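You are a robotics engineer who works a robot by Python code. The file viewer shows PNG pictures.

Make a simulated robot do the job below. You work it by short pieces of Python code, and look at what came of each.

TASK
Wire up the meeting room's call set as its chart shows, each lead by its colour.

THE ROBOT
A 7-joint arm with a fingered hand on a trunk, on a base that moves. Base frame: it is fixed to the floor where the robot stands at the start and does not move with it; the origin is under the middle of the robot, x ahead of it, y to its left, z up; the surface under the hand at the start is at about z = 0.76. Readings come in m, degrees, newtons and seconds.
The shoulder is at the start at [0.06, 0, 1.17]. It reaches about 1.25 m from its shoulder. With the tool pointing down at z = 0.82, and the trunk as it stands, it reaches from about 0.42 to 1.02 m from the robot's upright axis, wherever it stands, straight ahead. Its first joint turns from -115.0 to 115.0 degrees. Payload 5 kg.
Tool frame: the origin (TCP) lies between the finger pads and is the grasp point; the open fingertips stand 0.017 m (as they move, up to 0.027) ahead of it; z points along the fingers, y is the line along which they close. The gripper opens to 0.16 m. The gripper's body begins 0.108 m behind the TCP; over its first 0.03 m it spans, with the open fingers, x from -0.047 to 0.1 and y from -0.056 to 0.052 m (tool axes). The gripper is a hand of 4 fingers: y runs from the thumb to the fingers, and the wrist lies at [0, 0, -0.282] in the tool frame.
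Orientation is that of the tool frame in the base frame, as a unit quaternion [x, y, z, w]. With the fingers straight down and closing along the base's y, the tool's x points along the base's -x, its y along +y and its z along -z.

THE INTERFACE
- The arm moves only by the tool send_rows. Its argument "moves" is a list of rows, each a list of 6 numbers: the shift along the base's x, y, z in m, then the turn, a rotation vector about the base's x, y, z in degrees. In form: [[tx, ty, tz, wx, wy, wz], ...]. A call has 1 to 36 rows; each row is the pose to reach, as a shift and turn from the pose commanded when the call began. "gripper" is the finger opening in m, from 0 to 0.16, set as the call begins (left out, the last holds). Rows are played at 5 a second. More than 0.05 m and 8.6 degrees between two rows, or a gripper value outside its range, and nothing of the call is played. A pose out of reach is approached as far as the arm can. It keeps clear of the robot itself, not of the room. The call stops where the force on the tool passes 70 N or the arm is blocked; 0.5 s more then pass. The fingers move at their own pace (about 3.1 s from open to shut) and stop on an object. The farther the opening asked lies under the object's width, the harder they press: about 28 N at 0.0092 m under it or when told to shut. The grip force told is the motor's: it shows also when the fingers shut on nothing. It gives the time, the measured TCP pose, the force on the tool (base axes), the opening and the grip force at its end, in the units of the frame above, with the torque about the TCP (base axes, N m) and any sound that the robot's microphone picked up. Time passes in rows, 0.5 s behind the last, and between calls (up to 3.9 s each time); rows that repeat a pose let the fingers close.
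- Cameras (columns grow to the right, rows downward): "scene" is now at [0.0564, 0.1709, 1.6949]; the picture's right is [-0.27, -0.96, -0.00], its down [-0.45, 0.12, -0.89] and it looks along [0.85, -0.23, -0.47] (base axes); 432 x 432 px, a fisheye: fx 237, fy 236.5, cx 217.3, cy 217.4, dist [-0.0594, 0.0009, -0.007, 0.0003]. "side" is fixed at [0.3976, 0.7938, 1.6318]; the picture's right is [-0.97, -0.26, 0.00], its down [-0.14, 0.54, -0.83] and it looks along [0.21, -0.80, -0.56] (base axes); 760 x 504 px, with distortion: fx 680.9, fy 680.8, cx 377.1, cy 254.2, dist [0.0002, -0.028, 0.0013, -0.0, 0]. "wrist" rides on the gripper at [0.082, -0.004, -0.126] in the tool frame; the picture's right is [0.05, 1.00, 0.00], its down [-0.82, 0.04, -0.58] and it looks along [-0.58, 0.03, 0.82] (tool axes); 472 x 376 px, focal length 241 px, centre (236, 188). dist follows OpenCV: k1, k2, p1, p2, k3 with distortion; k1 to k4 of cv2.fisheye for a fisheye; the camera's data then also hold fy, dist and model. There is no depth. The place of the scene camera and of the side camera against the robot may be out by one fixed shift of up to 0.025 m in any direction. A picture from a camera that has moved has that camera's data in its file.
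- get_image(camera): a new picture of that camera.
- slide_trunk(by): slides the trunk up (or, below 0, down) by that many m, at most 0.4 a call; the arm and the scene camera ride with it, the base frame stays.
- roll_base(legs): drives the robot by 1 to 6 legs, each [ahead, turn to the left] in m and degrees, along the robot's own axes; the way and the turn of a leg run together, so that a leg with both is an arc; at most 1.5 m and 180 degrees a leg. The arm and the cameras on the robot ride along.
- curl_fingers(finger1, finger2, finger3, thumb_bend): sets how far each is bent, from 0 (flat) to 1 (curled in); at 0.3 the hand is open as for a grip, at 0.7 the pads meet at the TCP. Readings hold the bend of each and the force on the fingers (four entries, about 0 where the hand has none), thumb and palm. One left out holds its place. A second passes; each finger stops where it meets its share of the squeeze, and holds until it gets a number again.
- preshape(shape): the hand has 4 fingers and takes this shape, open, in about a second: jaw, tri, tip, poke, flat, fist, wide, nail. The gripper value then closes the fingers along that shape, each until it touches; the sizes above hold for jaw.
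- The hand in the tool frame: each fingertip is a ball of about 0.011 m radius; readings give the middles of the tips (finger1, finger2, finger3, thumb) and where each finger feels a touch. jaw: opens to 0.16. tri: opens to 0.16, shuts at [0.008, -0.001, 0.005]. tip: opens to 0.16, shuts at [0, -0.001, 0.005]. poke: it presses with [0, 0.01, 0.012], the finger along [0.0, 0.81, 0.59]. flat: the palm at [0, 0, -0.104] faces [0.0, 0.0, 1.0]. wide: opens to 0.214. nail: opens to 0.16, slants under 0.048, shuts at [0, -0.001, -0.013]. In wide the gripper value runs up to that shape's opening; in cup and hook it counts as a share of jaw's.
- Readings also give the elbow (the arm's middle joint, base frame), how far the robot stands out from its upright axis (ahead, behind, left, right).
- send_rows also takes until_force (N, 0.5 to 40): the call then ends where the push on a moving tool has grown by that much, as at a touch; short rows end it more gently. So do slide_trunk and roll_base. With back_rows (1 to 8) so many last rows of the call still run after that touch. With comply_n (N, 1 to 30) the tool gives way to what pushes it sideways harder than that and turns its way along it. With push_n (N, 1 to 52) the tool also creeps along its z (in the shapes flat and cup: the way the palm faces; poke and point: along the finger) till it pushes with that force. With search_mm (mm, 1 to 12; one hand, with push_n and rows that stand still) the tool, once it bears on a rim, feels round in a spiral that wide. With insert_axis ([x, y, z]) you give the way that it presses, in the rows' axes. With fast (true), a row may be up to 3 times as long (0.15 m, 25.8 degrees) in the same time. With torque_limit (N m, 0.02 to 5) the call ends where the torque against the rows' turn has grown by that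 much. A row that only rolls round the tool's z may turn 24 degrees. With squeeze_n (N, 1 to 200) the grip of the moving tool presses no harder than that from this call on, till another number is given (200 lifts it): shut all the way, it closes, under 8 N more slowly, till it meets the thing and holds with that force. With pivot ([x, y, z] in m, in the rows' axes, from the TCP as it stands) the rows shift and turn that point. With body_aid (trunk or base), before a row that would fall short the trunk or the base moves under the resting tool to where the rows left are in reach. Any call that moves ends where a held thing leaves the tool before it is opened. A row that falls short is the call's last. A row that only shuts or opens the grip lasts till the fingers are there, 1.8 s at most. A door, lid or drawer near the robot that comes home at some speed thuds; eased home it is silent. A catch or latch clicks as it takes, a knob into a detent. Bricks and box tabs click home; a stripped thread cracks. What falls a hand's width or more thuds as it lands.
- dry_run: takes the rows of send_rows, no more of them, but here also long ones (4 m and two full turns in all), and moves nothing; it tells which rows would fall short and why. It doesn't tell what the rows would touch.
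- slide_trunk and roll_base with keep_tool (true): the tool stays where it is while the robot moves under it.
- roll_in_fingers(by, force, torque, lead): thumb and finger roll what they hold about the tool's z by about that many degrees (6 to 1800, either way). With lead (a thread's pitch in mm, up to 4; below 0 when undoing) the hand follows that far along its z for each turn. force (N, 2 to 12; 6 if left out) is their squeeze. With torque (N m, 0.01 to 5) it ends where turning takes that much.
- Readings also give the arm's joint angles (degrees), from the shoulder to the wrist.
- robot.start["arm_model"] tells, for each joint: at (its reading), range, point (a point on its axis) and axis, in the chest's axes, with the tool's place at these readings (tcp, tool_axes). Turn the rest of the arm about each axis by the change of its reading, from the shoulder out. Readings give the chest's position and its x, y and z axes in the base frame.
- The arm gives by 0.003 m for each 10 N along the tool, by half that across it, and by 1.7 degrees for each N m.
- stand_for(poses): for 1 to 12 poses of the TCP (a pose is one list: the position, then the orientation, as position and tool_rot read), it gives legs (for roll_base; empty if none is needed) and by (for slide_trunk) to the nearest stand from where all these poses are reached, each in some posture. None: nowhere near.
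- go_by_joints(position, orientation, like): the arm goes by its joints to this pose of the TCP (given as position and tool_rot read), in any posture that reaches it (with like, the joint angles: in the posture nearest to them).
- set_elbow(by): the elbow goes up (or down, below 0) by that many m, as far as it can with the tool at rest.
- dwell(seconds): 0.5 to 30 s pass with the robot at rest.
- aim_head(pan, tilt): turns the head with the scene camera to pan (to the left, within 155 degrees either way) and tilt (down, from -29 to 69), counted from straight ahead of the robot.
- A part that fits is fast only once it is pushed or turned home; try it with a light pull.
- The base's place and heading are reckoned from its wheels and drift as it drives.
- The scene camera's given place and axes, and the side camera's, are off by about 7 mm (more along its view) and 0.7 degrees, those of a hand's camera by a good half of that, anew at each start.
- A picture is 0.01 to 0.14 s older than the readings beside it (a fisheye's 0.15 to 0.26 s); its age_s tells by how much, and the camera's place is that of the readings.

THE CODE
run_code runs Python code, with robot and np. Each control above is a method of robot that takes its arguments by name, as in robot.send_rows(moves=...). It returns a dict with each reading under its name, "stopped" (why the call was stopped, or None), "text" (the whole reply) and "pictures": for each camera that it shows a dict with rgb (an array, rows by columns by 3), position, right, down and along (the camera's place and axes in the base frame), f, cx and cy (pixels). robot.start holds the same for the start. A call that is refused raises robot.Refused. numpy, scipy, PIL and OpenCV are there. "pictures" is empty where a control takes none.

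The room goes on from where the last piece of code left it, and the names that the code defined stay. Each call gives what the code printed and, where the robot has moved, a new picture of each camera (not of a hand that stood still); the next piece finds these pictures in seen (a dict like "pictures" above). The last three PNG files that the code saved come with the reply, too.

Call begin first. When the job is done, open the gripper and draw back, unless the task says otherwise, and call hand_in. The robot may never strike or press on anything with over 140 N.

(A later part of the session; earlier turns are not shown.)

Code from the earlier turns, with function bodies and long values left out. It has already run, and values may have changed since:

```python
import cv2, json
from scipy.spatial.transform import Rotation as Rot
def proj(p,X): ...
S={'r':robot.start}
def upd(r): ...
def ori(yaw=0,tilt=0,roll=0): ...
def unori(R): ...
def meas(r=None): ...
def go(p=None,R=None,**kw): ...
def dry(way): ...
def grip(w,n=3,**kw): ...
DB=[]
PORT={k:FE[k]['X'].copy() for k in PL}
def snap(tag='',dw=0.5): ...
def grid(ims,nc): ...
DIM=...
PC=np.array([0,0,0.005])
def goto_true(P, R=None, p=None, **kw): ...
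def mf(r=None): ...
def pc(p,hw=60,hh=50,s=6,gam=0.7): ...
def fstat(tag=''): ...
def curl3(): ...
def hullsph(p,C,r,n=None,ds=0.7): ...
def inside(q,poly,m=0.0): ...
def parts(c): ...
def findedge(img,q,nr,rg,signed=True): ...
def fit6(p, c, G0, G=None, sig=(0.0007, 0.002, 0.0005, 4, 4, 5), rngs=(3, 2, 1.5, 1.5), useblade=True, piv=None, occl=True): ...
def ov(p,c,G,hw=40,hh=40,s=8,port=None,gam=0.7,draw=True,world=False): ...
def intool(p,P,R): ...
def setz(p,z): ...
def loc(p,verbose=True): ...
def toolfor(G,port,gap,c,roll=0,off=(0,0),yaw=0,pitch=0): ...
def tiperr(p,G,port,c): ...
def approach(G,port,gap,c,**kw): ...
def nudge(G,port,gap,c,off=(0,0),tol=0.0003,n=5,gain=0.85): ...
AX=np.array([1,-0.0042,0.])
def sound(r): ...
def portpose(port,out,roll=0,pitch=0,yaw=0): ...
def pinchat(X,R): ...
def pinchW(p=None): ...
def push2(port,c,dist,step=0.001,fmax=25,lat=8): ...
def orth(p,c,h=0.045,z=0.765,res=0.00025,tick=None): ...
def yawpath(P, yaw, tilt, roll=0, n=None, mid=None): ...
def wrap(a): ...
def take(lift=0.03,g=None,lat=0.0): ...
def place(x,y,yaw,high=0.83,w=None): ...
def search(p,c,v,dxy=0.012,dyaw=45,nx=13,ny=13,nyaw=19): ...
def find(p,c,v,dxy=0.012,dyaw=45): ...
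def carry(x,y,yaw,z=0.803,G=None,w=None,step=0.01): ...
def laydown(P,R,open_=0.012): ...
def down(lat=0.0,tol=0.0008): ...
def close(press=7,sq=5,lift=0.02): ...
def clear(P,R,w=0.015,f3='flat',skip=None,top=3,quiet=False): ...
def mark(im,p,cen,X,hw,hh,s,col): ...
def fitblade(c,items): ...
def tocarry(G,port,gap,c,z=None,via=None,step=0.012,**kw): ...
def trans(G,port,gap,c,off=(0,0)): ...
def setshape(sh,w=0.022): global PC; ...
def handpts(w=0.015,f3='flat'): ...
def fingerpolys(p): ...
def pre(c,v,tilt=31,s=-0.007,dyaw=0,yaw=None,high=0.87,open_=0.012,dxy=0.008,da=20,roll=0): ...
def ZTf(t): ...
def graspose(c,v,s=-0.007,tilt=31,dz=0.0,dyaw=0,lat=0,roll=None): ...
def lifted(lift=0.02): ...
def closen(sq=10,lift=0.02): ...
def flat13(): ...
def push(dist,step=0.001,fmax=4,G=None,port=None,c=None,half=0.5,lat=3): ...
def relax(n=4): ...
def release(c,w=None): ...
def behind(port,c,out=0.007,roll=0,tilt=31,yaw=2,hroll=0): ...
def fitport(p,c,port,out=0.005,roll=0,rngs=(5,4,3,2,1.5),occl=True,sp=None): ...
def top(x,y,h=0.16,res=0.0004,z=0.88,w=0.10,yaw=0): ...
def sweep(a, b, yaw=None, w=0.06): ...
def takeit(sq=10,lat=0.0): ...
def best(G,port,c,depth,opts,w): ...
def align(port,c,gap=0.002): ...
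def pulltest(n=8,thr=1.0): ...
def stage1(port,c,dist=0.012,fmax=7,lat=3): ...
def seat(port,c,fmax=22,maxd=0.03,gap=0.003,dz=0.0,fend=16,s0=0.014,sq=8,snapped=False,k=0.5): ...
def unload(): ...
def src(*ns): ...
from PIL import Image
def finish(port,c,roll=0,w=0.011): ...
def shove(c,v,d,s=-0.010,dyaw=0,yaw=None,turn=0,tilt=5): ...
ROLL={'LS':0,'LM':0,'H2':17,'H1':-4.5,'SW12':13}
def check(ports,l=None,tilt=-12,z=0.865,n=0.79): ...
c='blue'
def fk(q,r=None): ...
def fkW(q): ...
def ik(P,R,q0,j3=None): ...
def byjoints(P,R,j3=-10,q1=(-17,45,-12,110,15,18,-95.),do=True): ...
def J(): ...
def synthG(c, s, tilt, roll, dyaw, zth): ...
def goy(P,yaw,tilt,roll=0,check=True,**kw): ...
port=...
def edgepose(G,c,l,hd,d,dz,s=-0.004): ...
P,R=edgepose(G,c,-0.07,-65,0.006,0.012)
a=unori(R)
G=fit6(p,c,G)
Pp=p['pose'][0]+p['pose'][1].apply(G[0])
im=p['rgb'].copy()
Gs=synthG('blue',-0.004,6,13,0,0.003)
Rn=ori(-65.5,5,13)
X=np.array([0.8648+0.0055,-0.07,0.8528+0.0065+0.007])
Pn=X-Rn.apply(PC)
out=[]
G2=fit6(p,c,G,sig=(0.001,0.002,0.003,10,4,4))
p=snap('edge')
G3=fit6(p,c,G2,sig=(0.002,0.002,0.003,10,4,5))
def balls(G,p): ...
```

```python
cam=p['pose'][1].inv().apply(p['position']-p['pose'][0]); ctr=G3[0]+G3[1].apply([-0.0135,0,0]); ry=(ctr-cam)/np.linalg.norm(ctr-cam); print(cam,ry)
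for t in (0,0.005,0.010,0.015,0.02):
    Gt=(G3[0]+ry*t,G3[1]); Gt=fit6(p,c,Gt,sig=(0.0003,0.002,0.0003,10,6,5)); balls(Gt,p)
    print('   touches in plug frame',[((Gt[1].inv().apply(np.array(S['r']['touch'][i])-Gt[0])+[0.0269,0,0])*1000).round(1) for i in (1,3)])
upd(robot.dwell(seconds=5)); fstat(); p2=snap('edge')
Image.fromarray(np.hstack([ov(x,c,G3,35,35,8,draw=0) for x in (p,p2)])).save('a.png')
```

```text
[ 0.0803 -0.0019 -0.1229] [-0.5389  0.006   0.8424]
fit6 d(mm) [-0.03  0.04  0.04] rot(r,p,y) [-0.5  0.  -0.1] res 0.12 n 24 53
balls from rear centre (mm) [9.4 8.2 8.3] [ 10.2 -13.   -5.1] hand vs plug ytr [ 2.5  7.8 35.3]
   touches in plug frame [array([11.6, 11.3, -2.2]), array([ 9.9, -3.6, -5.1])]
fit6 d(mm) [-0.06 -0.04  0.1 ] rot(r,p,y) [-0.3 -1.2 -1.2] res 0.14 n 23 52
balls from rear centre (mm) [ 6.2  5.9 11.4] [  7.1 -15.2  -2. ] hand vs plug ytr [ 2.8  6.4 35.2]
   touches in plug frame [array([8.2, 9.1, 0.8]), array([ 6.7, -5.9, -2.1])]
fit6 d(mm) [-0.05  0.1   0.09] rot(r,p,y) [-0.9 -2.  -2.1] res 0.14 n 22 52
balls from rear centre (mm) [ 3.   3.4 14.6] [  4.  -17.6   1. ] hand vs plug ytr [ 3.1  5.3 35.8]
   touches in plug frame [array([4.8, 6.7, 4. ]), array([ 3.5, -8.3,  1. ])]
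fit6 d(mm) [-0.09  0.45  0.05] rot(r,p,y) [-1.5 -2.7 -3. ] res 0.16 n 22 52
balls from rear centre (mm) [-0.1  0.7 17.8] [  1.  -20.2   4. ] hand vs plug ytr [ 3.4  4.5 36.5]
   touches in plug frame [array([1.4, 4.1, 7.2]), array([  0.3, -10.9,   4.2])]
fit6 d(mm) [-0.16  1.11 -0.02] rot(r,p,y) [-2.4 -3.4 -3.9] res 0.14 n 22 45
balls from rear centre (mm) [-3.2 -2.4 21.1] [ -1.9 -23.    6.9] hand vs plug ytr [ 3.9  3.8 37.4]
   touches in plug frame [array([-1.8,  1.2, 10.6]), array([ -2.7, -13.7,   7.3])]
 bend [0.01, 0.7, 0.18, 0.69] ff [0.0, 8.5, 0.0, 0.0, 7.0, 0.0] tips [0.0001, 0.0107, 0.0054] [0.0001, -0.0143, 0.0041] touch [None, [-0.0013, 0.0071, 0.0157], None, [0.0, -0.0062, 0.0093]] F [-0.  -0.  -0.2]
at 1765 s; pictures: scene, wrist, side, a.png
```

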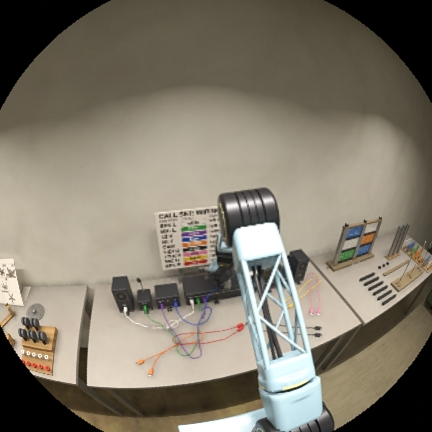

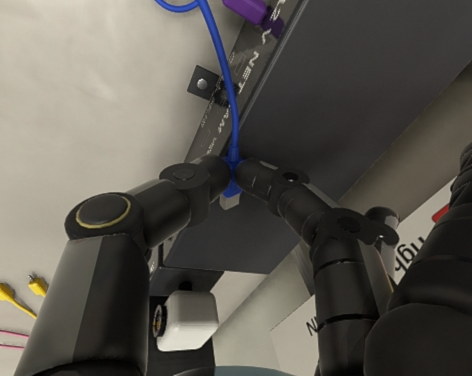

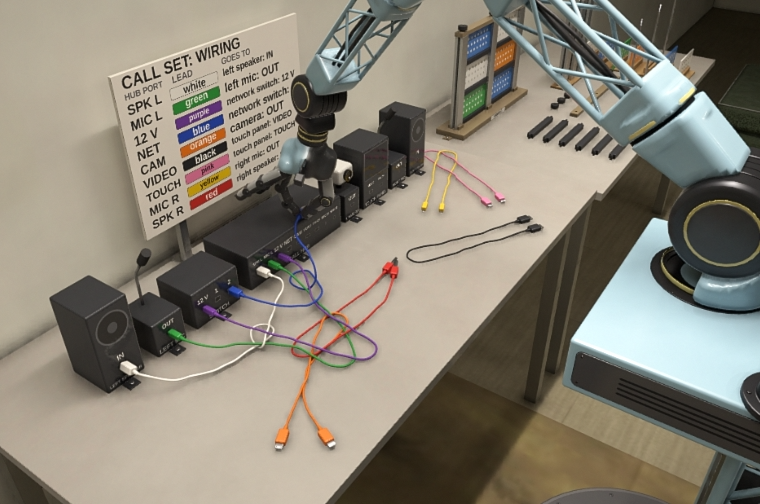

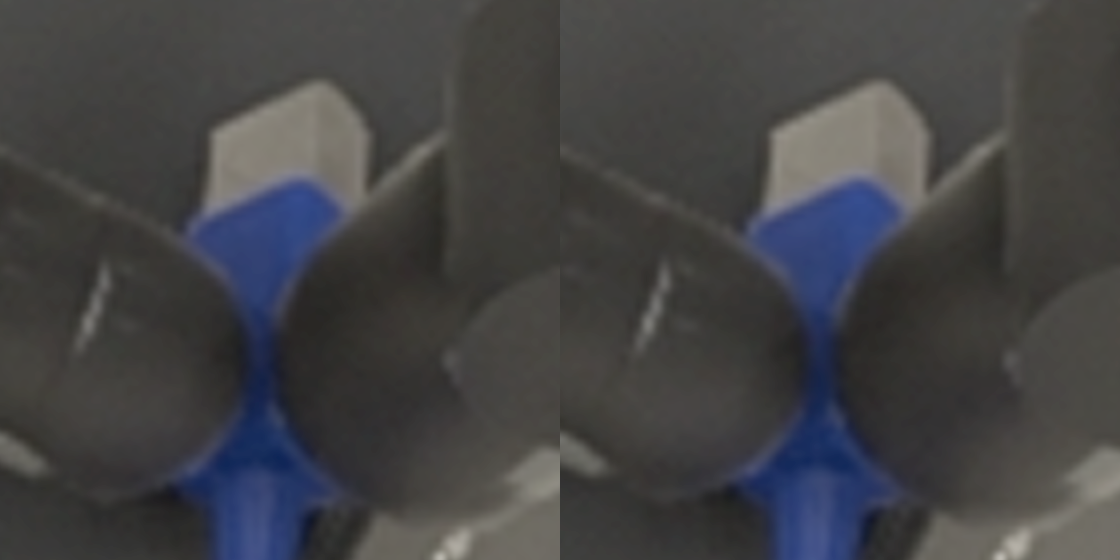

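```python
G=fit6(p2,c,(G3[0]+ry*0.0095,G3[1]),sig=(0.0003,0.002,0.0003,10,6,5)); balls(G,p2); S['hold']['G']=S['hold']['G0']=G
best(G,'H4','blue',0.006,[(0,0,0),(2,0,0),(0,2,0)],0.003)
a=unori(S['cmd'][1])
go(S['cmd'][0]+[0,0,0.012],step=0.004,quiet=True)
r=goy([0.80,-0.05,0.885],-30,a[1],22,step=0.006,astep=2.5,quiet=True); fstat()
p=tocarry(G,port,0.06,c,z=0.85,step=0.006,yaw=0,pitch=0,roll=0); J(); G=S['hold']['G']; balls(G,p)
pA=trans(G,port,0.016,c); pB=trans(G,port,0.006,c)
Image.fromarray(grid([ov(x,c,G,22,32,8,port=port,draw=d,gam=0.55) for x,d in((p,1),(pA,1),(pB,1),(pB,0))],4)).save('a.png')
```

```text
fit6 d(mm) [-0.04  0.01  0.1 ] rot(r,p,y) [-0.5 -1.9 -2. ] res 0.14 n 22 52
balls from rear centre (mm) [ 3.3  3.8 14.2] [  4.3 -17.3   0.8] hand vs plug ytr [ 3.   5.5 35.4]
(0, 0, 0) clearance mm [('plugH3:f2', np.float64(12.4)), ('HUB:th', np.float64(13.0))]
(2, 0, 0) clearance mm [('HUB:th', np.float64(10.3)), ('plugH3:f2', np.float64(13.5))]
(0, 2, 0) clearance mm [('plugH3:f2', np.float64(12.0)), ('HUB:th', np.float64(13.9))]
 bend [0.01, 0.7, 0.18, 0.69] ff [0.0, 8.7, 0.0, 0.1, 7.1, 0.0] tips [0.0001, 0.0107, 0.0054] [0.0001, -0.0143, 0.0041] touch [None, [-0.0008, 0.0067, 0.015], None, [0.0004, -0.0058, 0.0104]] F [ 0.  -0.6  0.2]
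carried bend [0.01, 0.7, 0.18, 0.69] ff [0.1, 8.5, 0.1, 0.0, 7.1, 0.0] tips [0.0001, 0.0107, 0.0054] [0.0001, -0.0143, 0.0041] touch [None, [-0.0012, 0.0073, 0.0155], None, [0.0002, -0.0065, 0.01]] F [0.5 0.5 0.8]
loc 9 shift [-0.12 -0.13  0.03] res 0.05 ['L_H2', 'L_H3', 'L_H4', 'H5', 'L_H5', 'H6', 'L_H6', 'N3_-1', 'N3_1']
fit6 d(mm) [-0.  0. -0.] rot(r,p,y) [0. 0. 0.] res 0.36 n 22 40
tip-port mm [-59.7   -0.7   -0.14] ypr [-0.5  0.1 -0.1]
joints [39.5, 62.6, 35.0, 92.8, 6.8, 38.2, -115.8]
balls from rear centre (mm) [ 3.3  3.8 14.2] [  4.3 -17.3   0.8] hand vs plug ytr [ 3.   5.5 35.4]
tip-port mm [-17.44  -0.25  -0.15] ypr [-0.5  0.1 -0. ]
tip-port mm [-5.33  0.62  0.05] ypr [-0.6  0.  -0.1]
at 1779 s; pictures: scene, wrist, side, a.png
```

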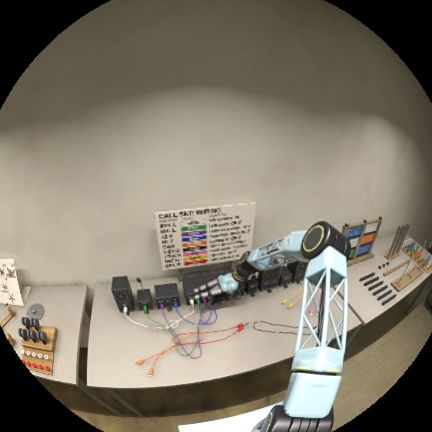

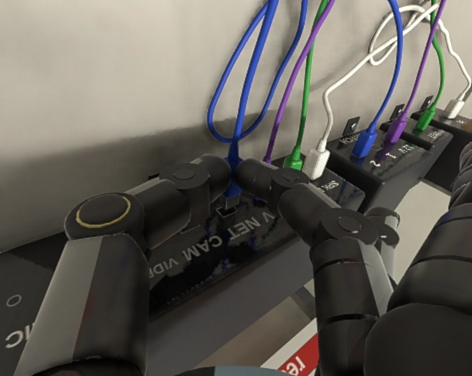

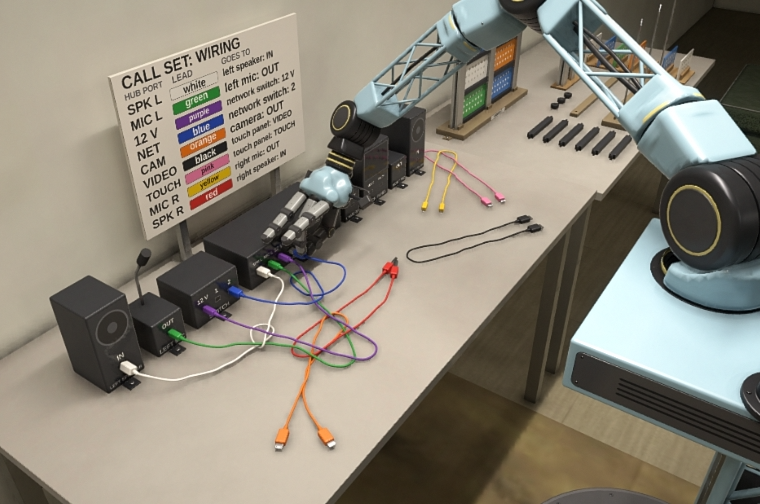

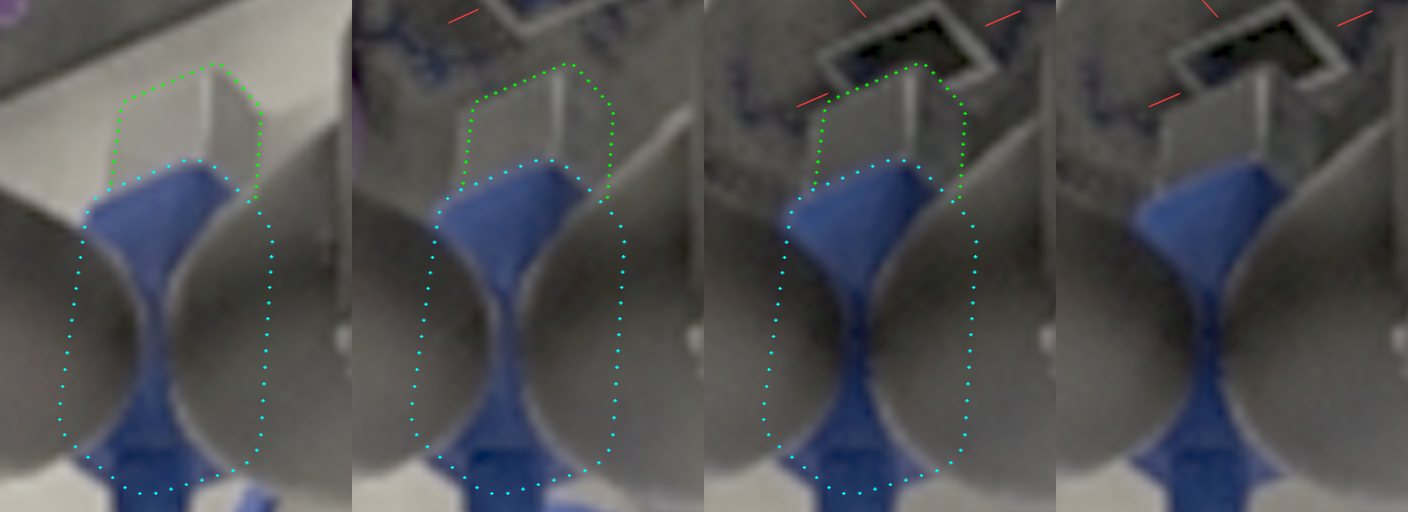

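```python
G=fit6(pA,c,(G[0]+[0.0001,0.0001,0],G[1]),(G[0],G[1]*Rot.from_rotvec([0.3,0.2,0.2],degrees=True)),sig=(0.0003,0.001,0.0003,4,3,3)); S['hold']['G']=G; balls(G,pA)
def rayin(port,c,back=0.004,n=12,thr=0.7):
    G=S['hold']['G']; p=DB[-1]; d=PORT[port]-p['position']; d/=np.linalg.norm(d)
    off=-d*back; nudge(G,port,-off[0],c,off=(off[1],off[2]),n=4); out=[]; go(hold=3,quiet=True); f0=mf()
    for k in range(n):
        go(S['cmd'][0]+d*0.0007,hold=4,quiet=True); f=mf()-f0; out.append('[%.1f %.1f %.1f]'%tuple(f))
        if -f@d>thr or np.linalg.norm(f)>1.5: break
    print(' '.join(out)); p=snap('app'); loc(p,False); e=tiperr(p,G,port,c); return d,e,p
d,e,pC=rayin(port,c)
Image.fromarray(grid([ov(x,c,G,22,32,8,port=port,draw=d_,gam=0.55) for x,d_ in((pA,1),(DB[-2],1),(pC,1),(pC,0))],4)).save('a.png'); fstat()
```

```text
fit6 d(mm) [0.21 0.25 0.19] rot(r,p,y) [-0.3  0.6  2.3] res 0.13 n 17 38
balls from rear centre (mm) [ 3.5  3.4 14. ] [  3.8 -17.6   0.5] hand vs plug ytr [ 1.1  6.2 35.6]
tip-port mm [-3.31 -0.46  1.73] ypr [ 1.9 -0.5 -0.4]
tip-port mm [-3.36 -2.02  2.31] ypr [ 1.8 -0.4 -0.3]
tip-port mm [-2.5  -2.36  2.22] ypr [ 1.8 -0.4 -0.3]
tip-port mm [-2.95 -1.12  1.97] ypr [ 1.8 -0.5 -0.4]
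[0.2 -0.2 -0.3] [0.2 -0.1 -0.1] [-0.4 0.1 0.1] [-0.1 -0.3 -0.2] [0.1 0.1 -0.0] [-0.3 -0.1 0.0] [-0.5 0.4 0.6] [-0.5 0.6 0.7] [-1.8 1.0 1.0]
tip-port mm [ 1.1   0.39 -1.26] ypr [ 1.9 -0.4 -0.3]
 bend [0.01, 0.7, 0.18, 0.69] ff [0.1, 9.7, 0.0, 0.0, 6.5, 0.0] tips [0.0001, 0.0107, 0.0054] [0.0004, -0.0133, 0.003] touch [None, [-0.0028, 0.0076, 0.0159], None, [0.0001, -0.0046, 0.0102]] F [-2.2  0.7  0.7]
at 1794 s; pictures: scene, wrist, side, a.png
```

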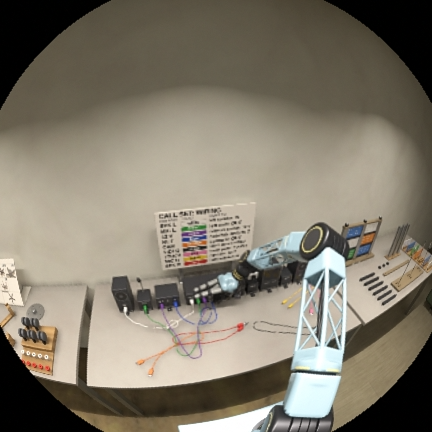

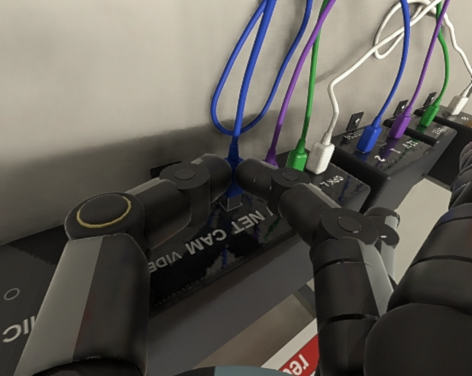

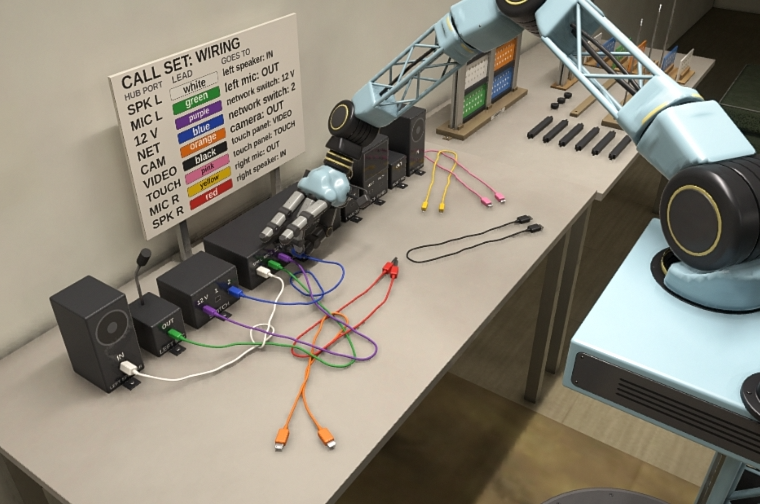

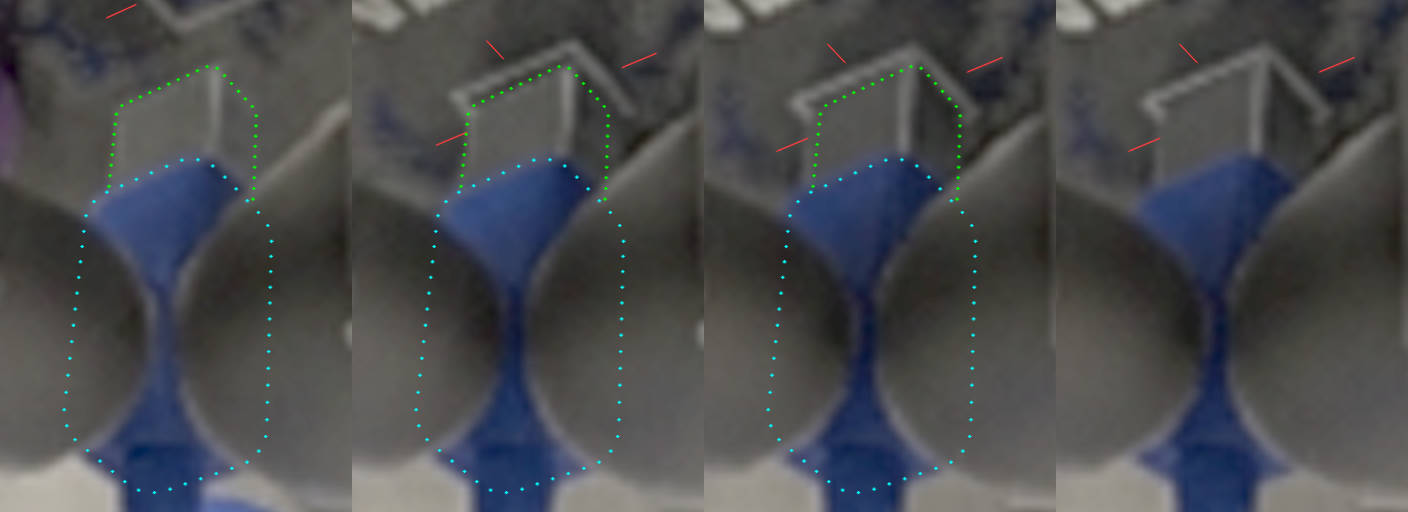

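```python
def push3(port,c,dist,fmax=5,step=0.0008,lat=3,dmax=None):
    G=S['hold']['G']; out=[]; f=mf()
    for k in range(int(round(dist/step))):
        give=np.r_[0,np.where(abs(f[1:])>0.5,np.clip(f[1:]*0.0004,-0.0006,0.0006),0)]
        r=go(S['cmd'][0]+AX*step+give,hold=4,quiet=True); f=mf(); snd=sound(r); ff=r['finger forces']
        P,R=meas(); e=((P+R.apply(G[0]+G[1].apply([DIM[c][3],0,0]))-PORT[port])*1000)
        out.append('%.1f:[%.1f %.1f %.1f] f2 %.1f th %.1f%s%s'%(e[0],*f,ff[1],ff[4],' F3 %.1f'%ff[2] if ff[2]>0.4 else '',snd or ''))
        if -f[0]>fmax or np.hypot(f[1],f[2])>lat or r['stopped'] or ff[2]>1.5 or ff[0]>2 or (dmax and e[0]>dmax): break
    print(' | '.join(out)); p=snap('in'); loc(p,False); e=tiperr(p,G,port,c); fstat()
    return e,np.hstack([ov(p,c,G,22,32,8,port=port,draw=d,gam=0.55) for d in(1,0)])
go(S['cmd'][0]+[-0.0003,0.0001,0.0009],hold=4,quiet=True); print(mf())
e,im=push3(port,c,0.008,fmax=5); Image.fromarray(im).save('a.png')
```

```text
[-1.5723 -0.5629  0.35  ]
2.3:[-3.0 -0.3 0.9] f2 8.2 th 6.3 | 2.4:[-4.3 -1.2 0.5] f2 8.3 th 6.9 | 2.7:[-4.1 -0.0 0.8] f2 8.9 th 6.6 | 4.7:[-4.5 0.8 0.2] f2 9.8 th 6.4 | 4.9:[-4.0 -0.3 0.7] f2 9.4 th 6.8 | 6.6:[-3.7 0.3 0.8] f2 9.6 th 6.5 | 6.3:[-4.4 -0.0 0.0] f2 9.4 th 7.0 | 6.5:[-5.3 0.7 0.5] f2 9.9 th 6.5
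tip-port mm [6.13 0.58 0.79] ypr [ 2.  -0.6 -0.3]
 bend [0.01, 0.7, 0.18, 0.69] ff [0.0, 10.0, 0.1, 0.0, 6.4, 0.0] tips [0.0001, 0.0107, 0.0054] [0.0004, -0.0133, 0.003] touch [None, [-0.0023, 0.0072, 0.0166], None, [0.0, -0.0049, 0.0103]] F [-5.6  0.7  0.8]
at 1805 s; pictures: scene, wrist, side, a.png
```

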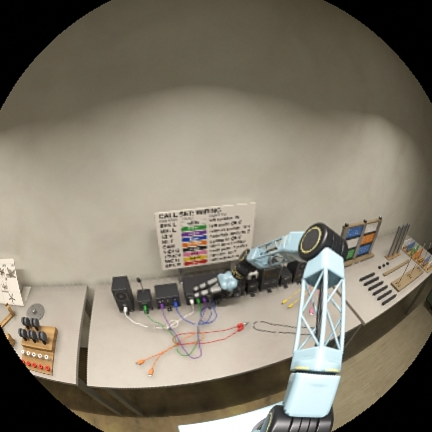

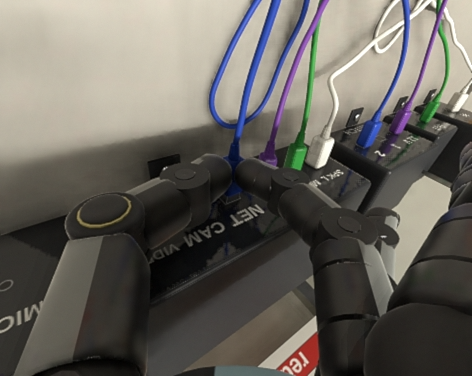

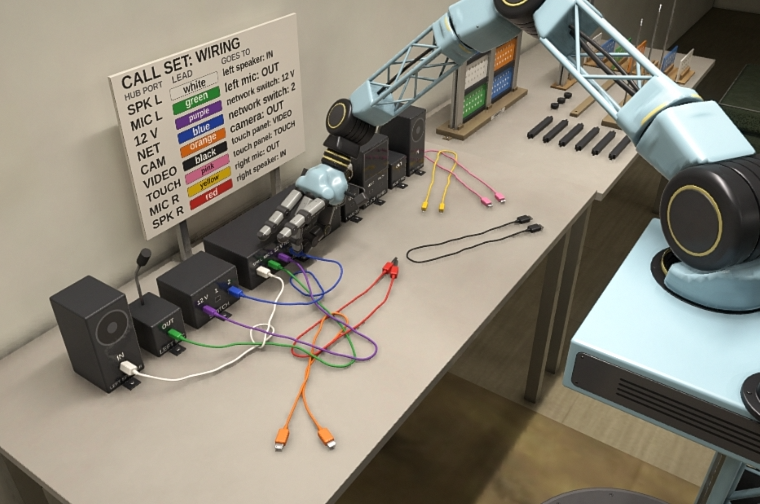

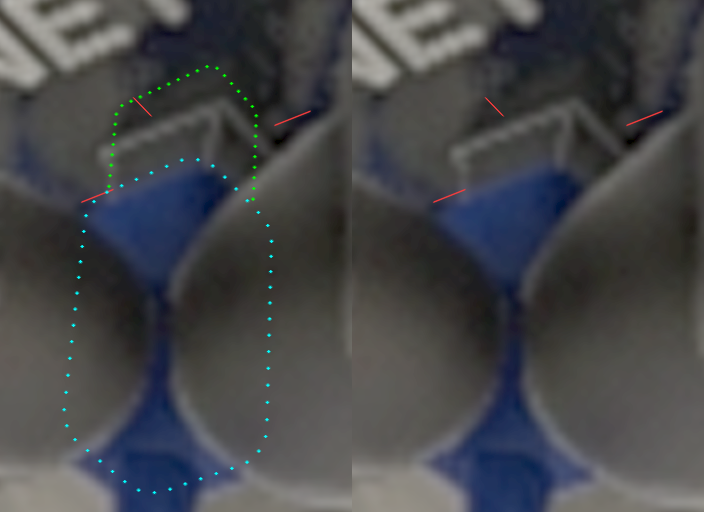

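```python
e,im=push3(port,c,0.004,fmax=7.5); Image.fromarray(im).save('a.png')
ok=pulltest(n=10,thr=0.5); print(ok)
if ok:
    relax(); grip(0.017,2); fstat('open')
    up=-S['cmd'][1].apply([0,0,1]); go(S['cmd'][0]+up*0.012+[-0.004,0,0.006],step=0.003,quiet=True); go(S['cmd'][0]+[-0.03,0,0.018],step=0.008,quiet=True); print(mf())
    goy([0.76,-0.02,0.86],2,15,0,quiet=True,step=0.01,astep=4); J()
    im=behind(port,c,0.006,roll=0); Image.fromarray(im).save('b.png'); J()
```

```text
8.4:[-5.7 -0.3 0.5] f2 9.6 th 7.2 | 10.1:[-5.4 -0.3 0.5] f2 8.2 th 6.9 | 10.1:[-4.9 -0.6 0.7] f2 8.0 th 6.8 | 10.5:[-6.0 0.4 0.2] f2 8.6 th 6.8 | 12.8:[-6.2 -0.1 0.9] f2 8.4 th 7.2
tip-port mm [11.21  0.39  2.26] ypr [ 1.9 -0.7 -0.3]
 bend [0.01, 0.7, 0.18, 0.69] ff [0.1, 8.4, 0.0, 0.0, 7.0, 0.0] tips [0.0001, 0.0107, 0.0054] [0.0004, -0.0133, 0.003] touch [None, [-0.0009, 0.0083, 0.0167], None, [0.0003, -0.0042, 0.0085]] F [-6.3 -0.   1. ]
pull [np.float64(-4.6), np.float64(-1.5), np.float64(-0.9), np.float64(1.7)]
True
open bend [0.02, 0.66, 0.04, 0.66] ff [0.0, 0.0, 0.0, 0.0, 0.1, 0.0] tips [0.0008, 0.019, 0.0061] [-0.0005, -0.0212, 0.0042] touch None F [ 0.1 -0.1  0.4]
[-0.9217  0.2011  0.4   ]
joints [5.4, 41.9, 4.2, 109.4, -7.2, 13.8, -88.0]
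loc 10 shift [0.74 0.18 0.4 ] res 0.06 ['L_SW2', 'L_H3', 'L_H4', 'H7', 'L_H8', 'H9', 'L_H9', 'N2_-1', 'N3_-1', 'N3_1']
fitport H4 out mm 7.0 roll 0.2 pitch -3.4 yaw -2.1 res 0.13 67
joints [3.3, 46.7, 1.3, 112.2, -7.5, -9.9, -86.9]
at 1829 s; pictures: scene, wrist, side, a.png, b.png
```

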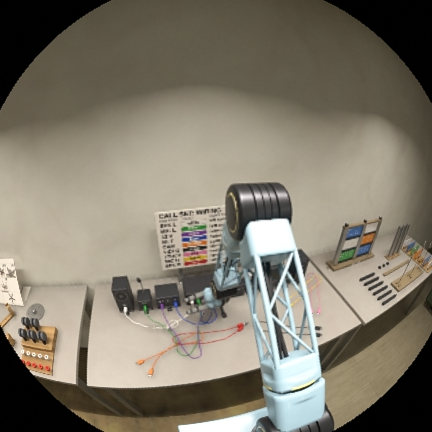

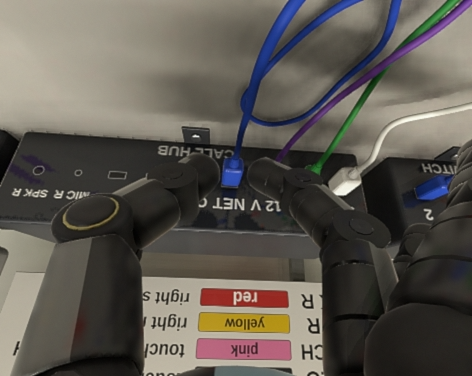

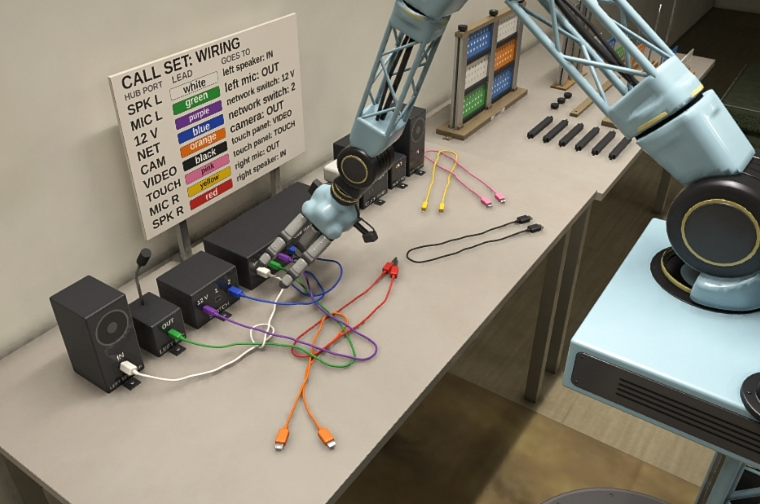

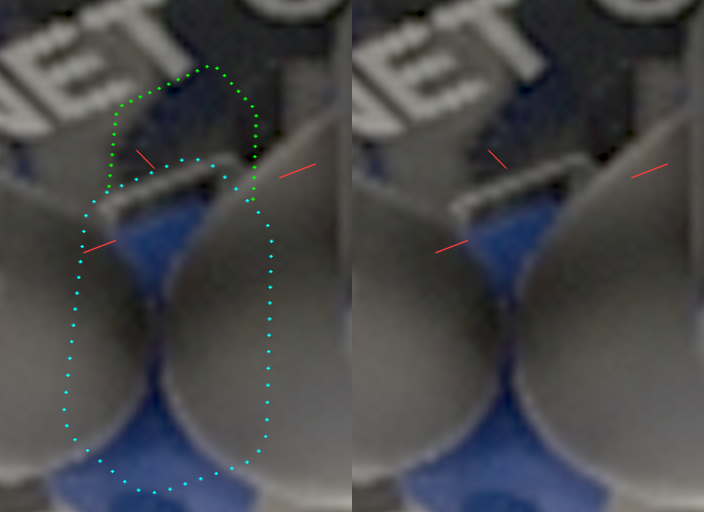

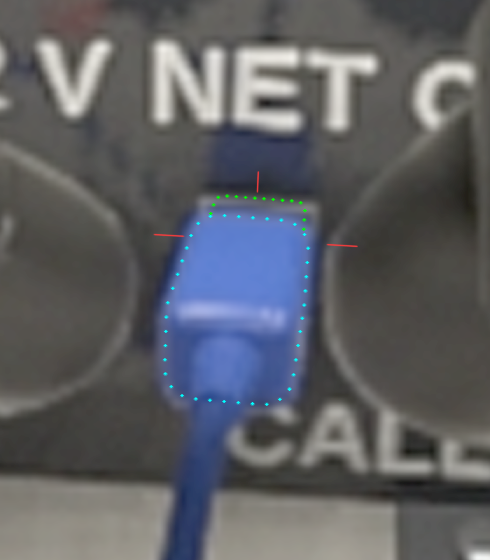

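```python
sn,im=seat(port,c,maxd=0.03)
print(sn)
Image.fromarray(im).save('a.png')
if sn:
    im=finish(port,c,0); ROLL['H4']=0
    im=check(['H2','H3','H4'],l=0.005); Image.fromarray(im).save('b.png')
    p,o=top(0.64,-0.13,h=0.2,res=0.0005,z=0.93); Image.fromarray(o).save('c.png'); J()
```

```text
clearance mm [('relH3:f2', np.float64(0.3)), ('plugH3:f2', np.float64(6.8))]
on relief bend [0.07, 0.7, 0.07, 0.7] ff [0.0, 0.5, 0.0, 0.0, 0.6, 0.0] tips [-0.0001, 0.0109, 0.007] [-0.0004, -0.0129, 0.0059] touch [None, [-0.0037, 0.0034, 0.0115], None, [-0.0047, -0.0035, 0.0102]] F [-0.7  0.2  0.1]
start [-49.6   1.9   1.9] [-1.9  0.  -0.1]
-49:[-4.9 0.6 0.1] | -49:[-5.7 0.5 0.1] | -50:[-7.7 0.5 0.4] | -49:[-9.7 0.7 0.6] | -48:[-10.8 0.5 0.2] | -48:[-12.4 0.3 0.4] | -45:[-8.7 0.6 0.5]['heard: snap'] | -45:[-10.3 0.8 1.0] F3 0.5 | -44:[-10.2 0.7 0.4] | -44:[-12.0 0.3 0.8] | -42:[-13.0 0.3 0.9] | -42:[-13.2 0.2 0.7] | -42:[-15.1 -0.1 0.8] | -42:[-17.3 -0.2 0.8]
end bend [0.27, 0.7, 0.27, 0.7] ff [0.1, 3.8, 0.1, 0.0, 3.7, 0.1] tips [-0.0001, 0.0109, 0.007] [-0.0006, -0.0123, 0.0054] touch [None, [-0.0016, 0.0028, 0.01], None, [-0.0027, -0.0025, 0.0089]] F [-17.3  -0.2   0.8]
True
fitport H4 out mm 0.9 roll -0.4 pitch -0.1 yaw -0.5 res 0.1 68
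loc 6 shift [-0.07 -0.3   0.34] res 0.04 ['L_H2', 'L_H3', 'L_H4', 'L_H5', 'N3_-1', 'N3_1']
fitport H2 out mm 0.7 roll 17.8 pitch -0.3 yaw -0.8 res 0.12 63
fitport H3 out mm 0.7 roll 28.7 pitch 0.1 yaw -0.6 res 0.13 64
fitport H4 out mm 0.5 roll 1.2 pitch -0.0 yaw 0.3 res 0.2 71
joints [16.7, 32.5, 4.8, 113.8, -4.9, 34.1, -98.5]
at 1863 s; pictures: scene, wrist, side, a.png, b.png, c.png
```

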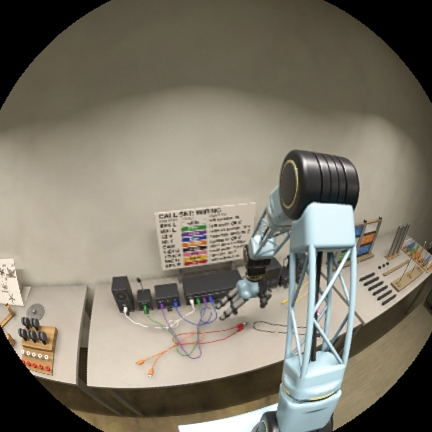

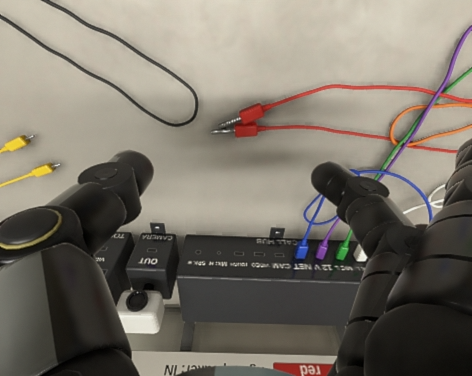

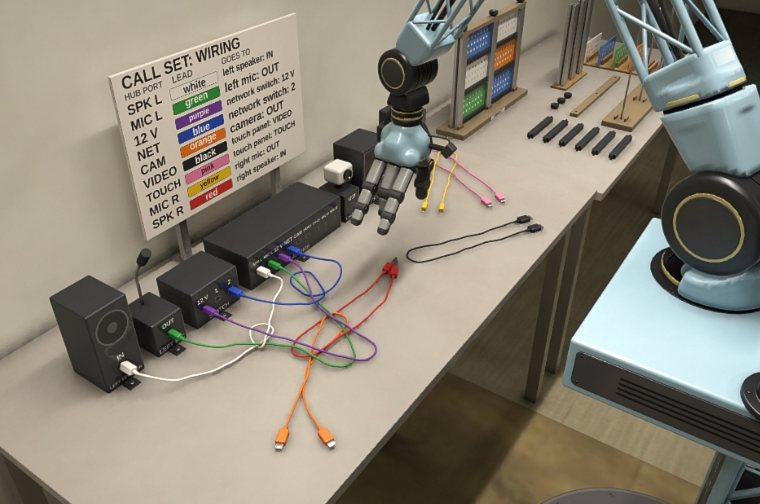

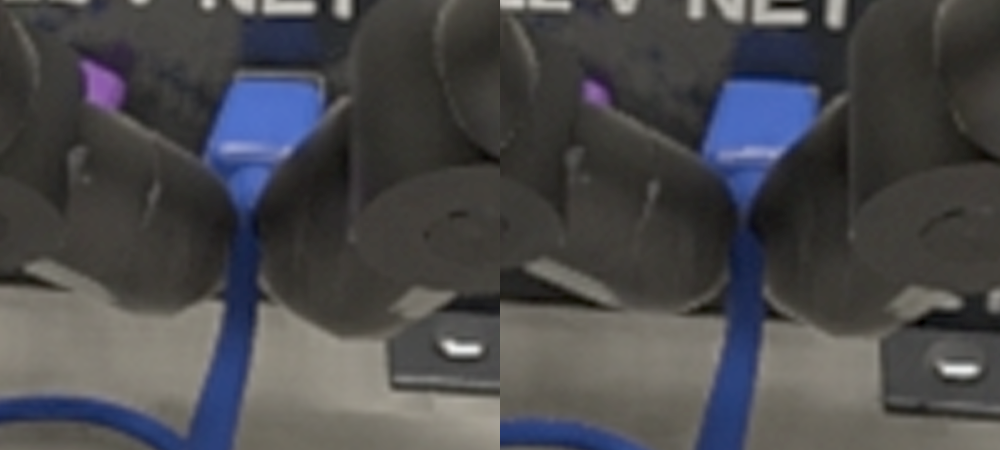

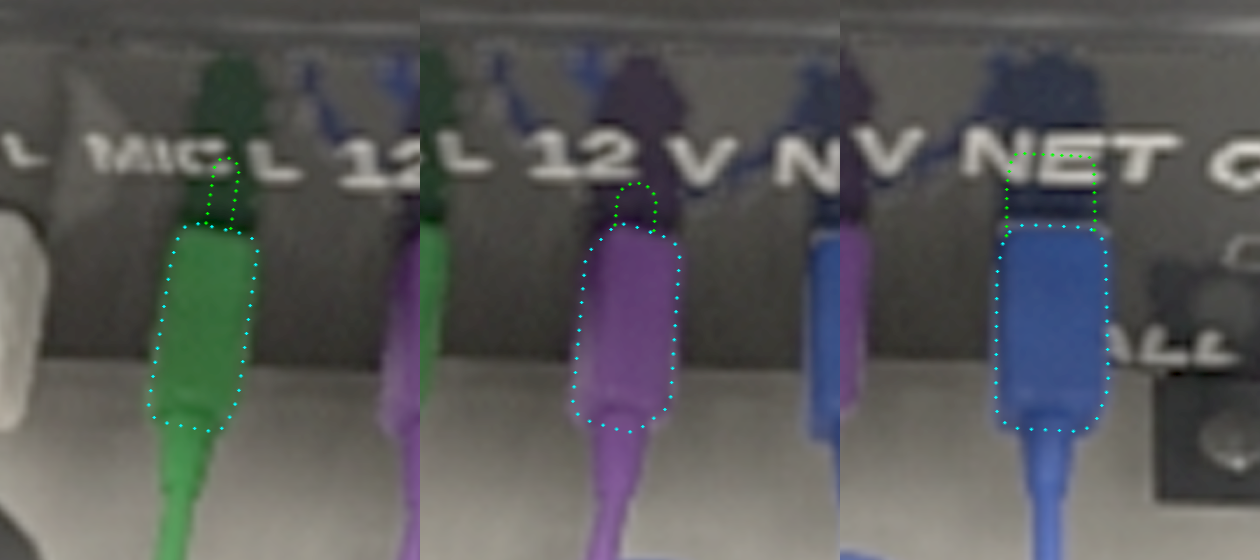

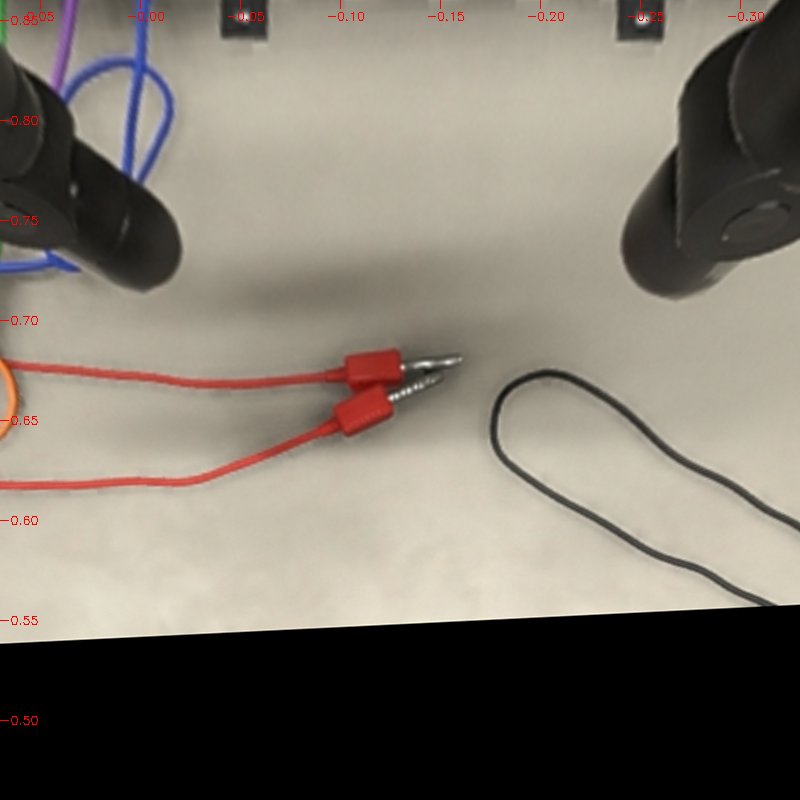

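```python
p,o=top(0.68,-0.46,h=0.22,res=0.0005,z=0.95,w=0.14); Image.fromarray(o).save('a.png'); J()
for cc,v in (('yellow',(0.742,-0.378,112)),('yellow',(0.702,-0.396,115)),('pink',(0.618,-0.489,148)),('pink',(0.601,-0.527,140))): print(cc,find(p,cc,v))
for y in (100,115,130,150,-210,-245):
    print(y, dry(yawpath(np.array([0.70,-0.45,0.85]),min(max(y,-175),175),5,3))[:100])
```

```text
joints [39.5, 46.0, 4.6, 83.0, -4.5, 51.3, -123.5]
yellow (array([  0.7414,  -0.379 , 111.7966]), 0.2891500000918554, 80)
yellow (array([  0.7019,  -0.3965, 114.957 ]), 0.23811774786419998, 79)
pink (array([  0.6183,  -0.4903, 148.5439]), 0.2598007106294685, 80)
pink (array([  0.6016,  -0.5291, 140.3315]), 0.1542363404133166, 81)
100 would fall short: row 4 (row 4: joint 7 at its end (1 is at the shoulder); short by 0.013 m and 13.0
115 would fall short: row 4 (row 4: joint 7 at its end (1 is at the shoulder); short by 0.024 m and 28.0
130 would fall short: row 4, 5 (row 4: joint 7 at its end (1 is at the shoulder); short by 0.013 m and 1
150 would fall short: row 6, 7 (row 6: joint 7 at its end (1 is at the shoulder); short by 0.022 m and 3
-210 every row is in reach
fingertips at the last pose, as now bent (base frame): [[0.6, -0.823, 0.868], 
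-245 every row is in reach
fingertips at the last pose, as now bent (base frame): [[0.6, -0.823, 0.868],
at 1866 s; pictures: scene, wrist, side, a.png
```

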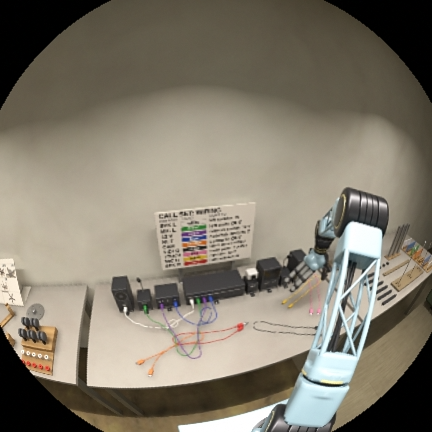

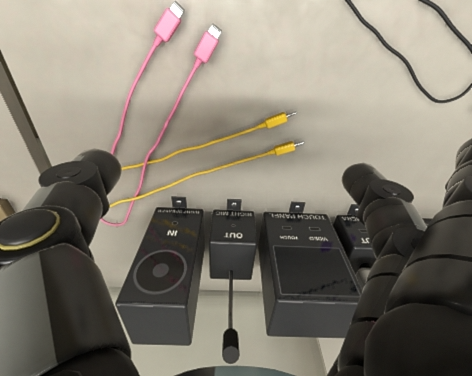

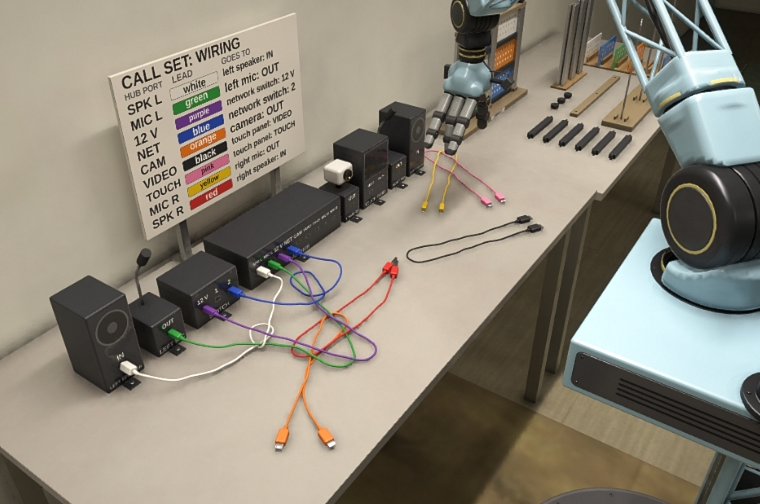

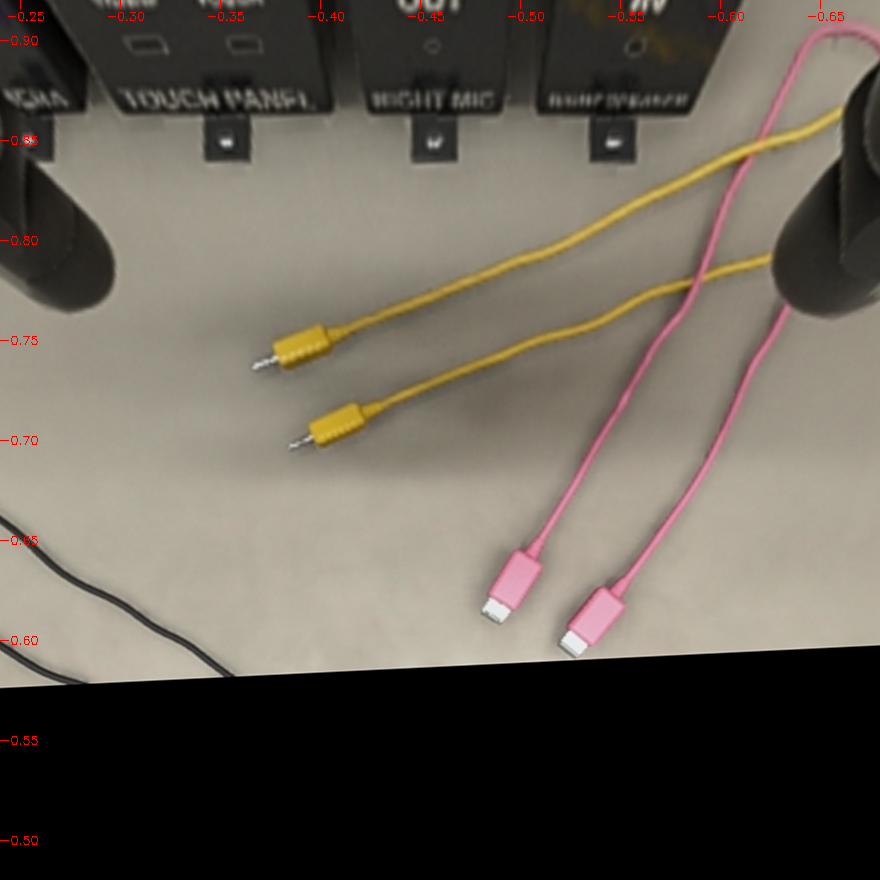

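```python
goy([0.70,-0.58,0.93],-25,0,0,quiet=True,gripper=0.15,hold=1); p=snap('top'); J()
o=orth(p,(0.80,-0.64),0.15,res=0.0003); Image.fromarray(o).save('a.png')
```

```text
joints [42.0, 57.1, -0.6, 63.2, 0.4, 59.6, -107.6]
at 1868 s; pictures: scene, wrist, side, a.png
```

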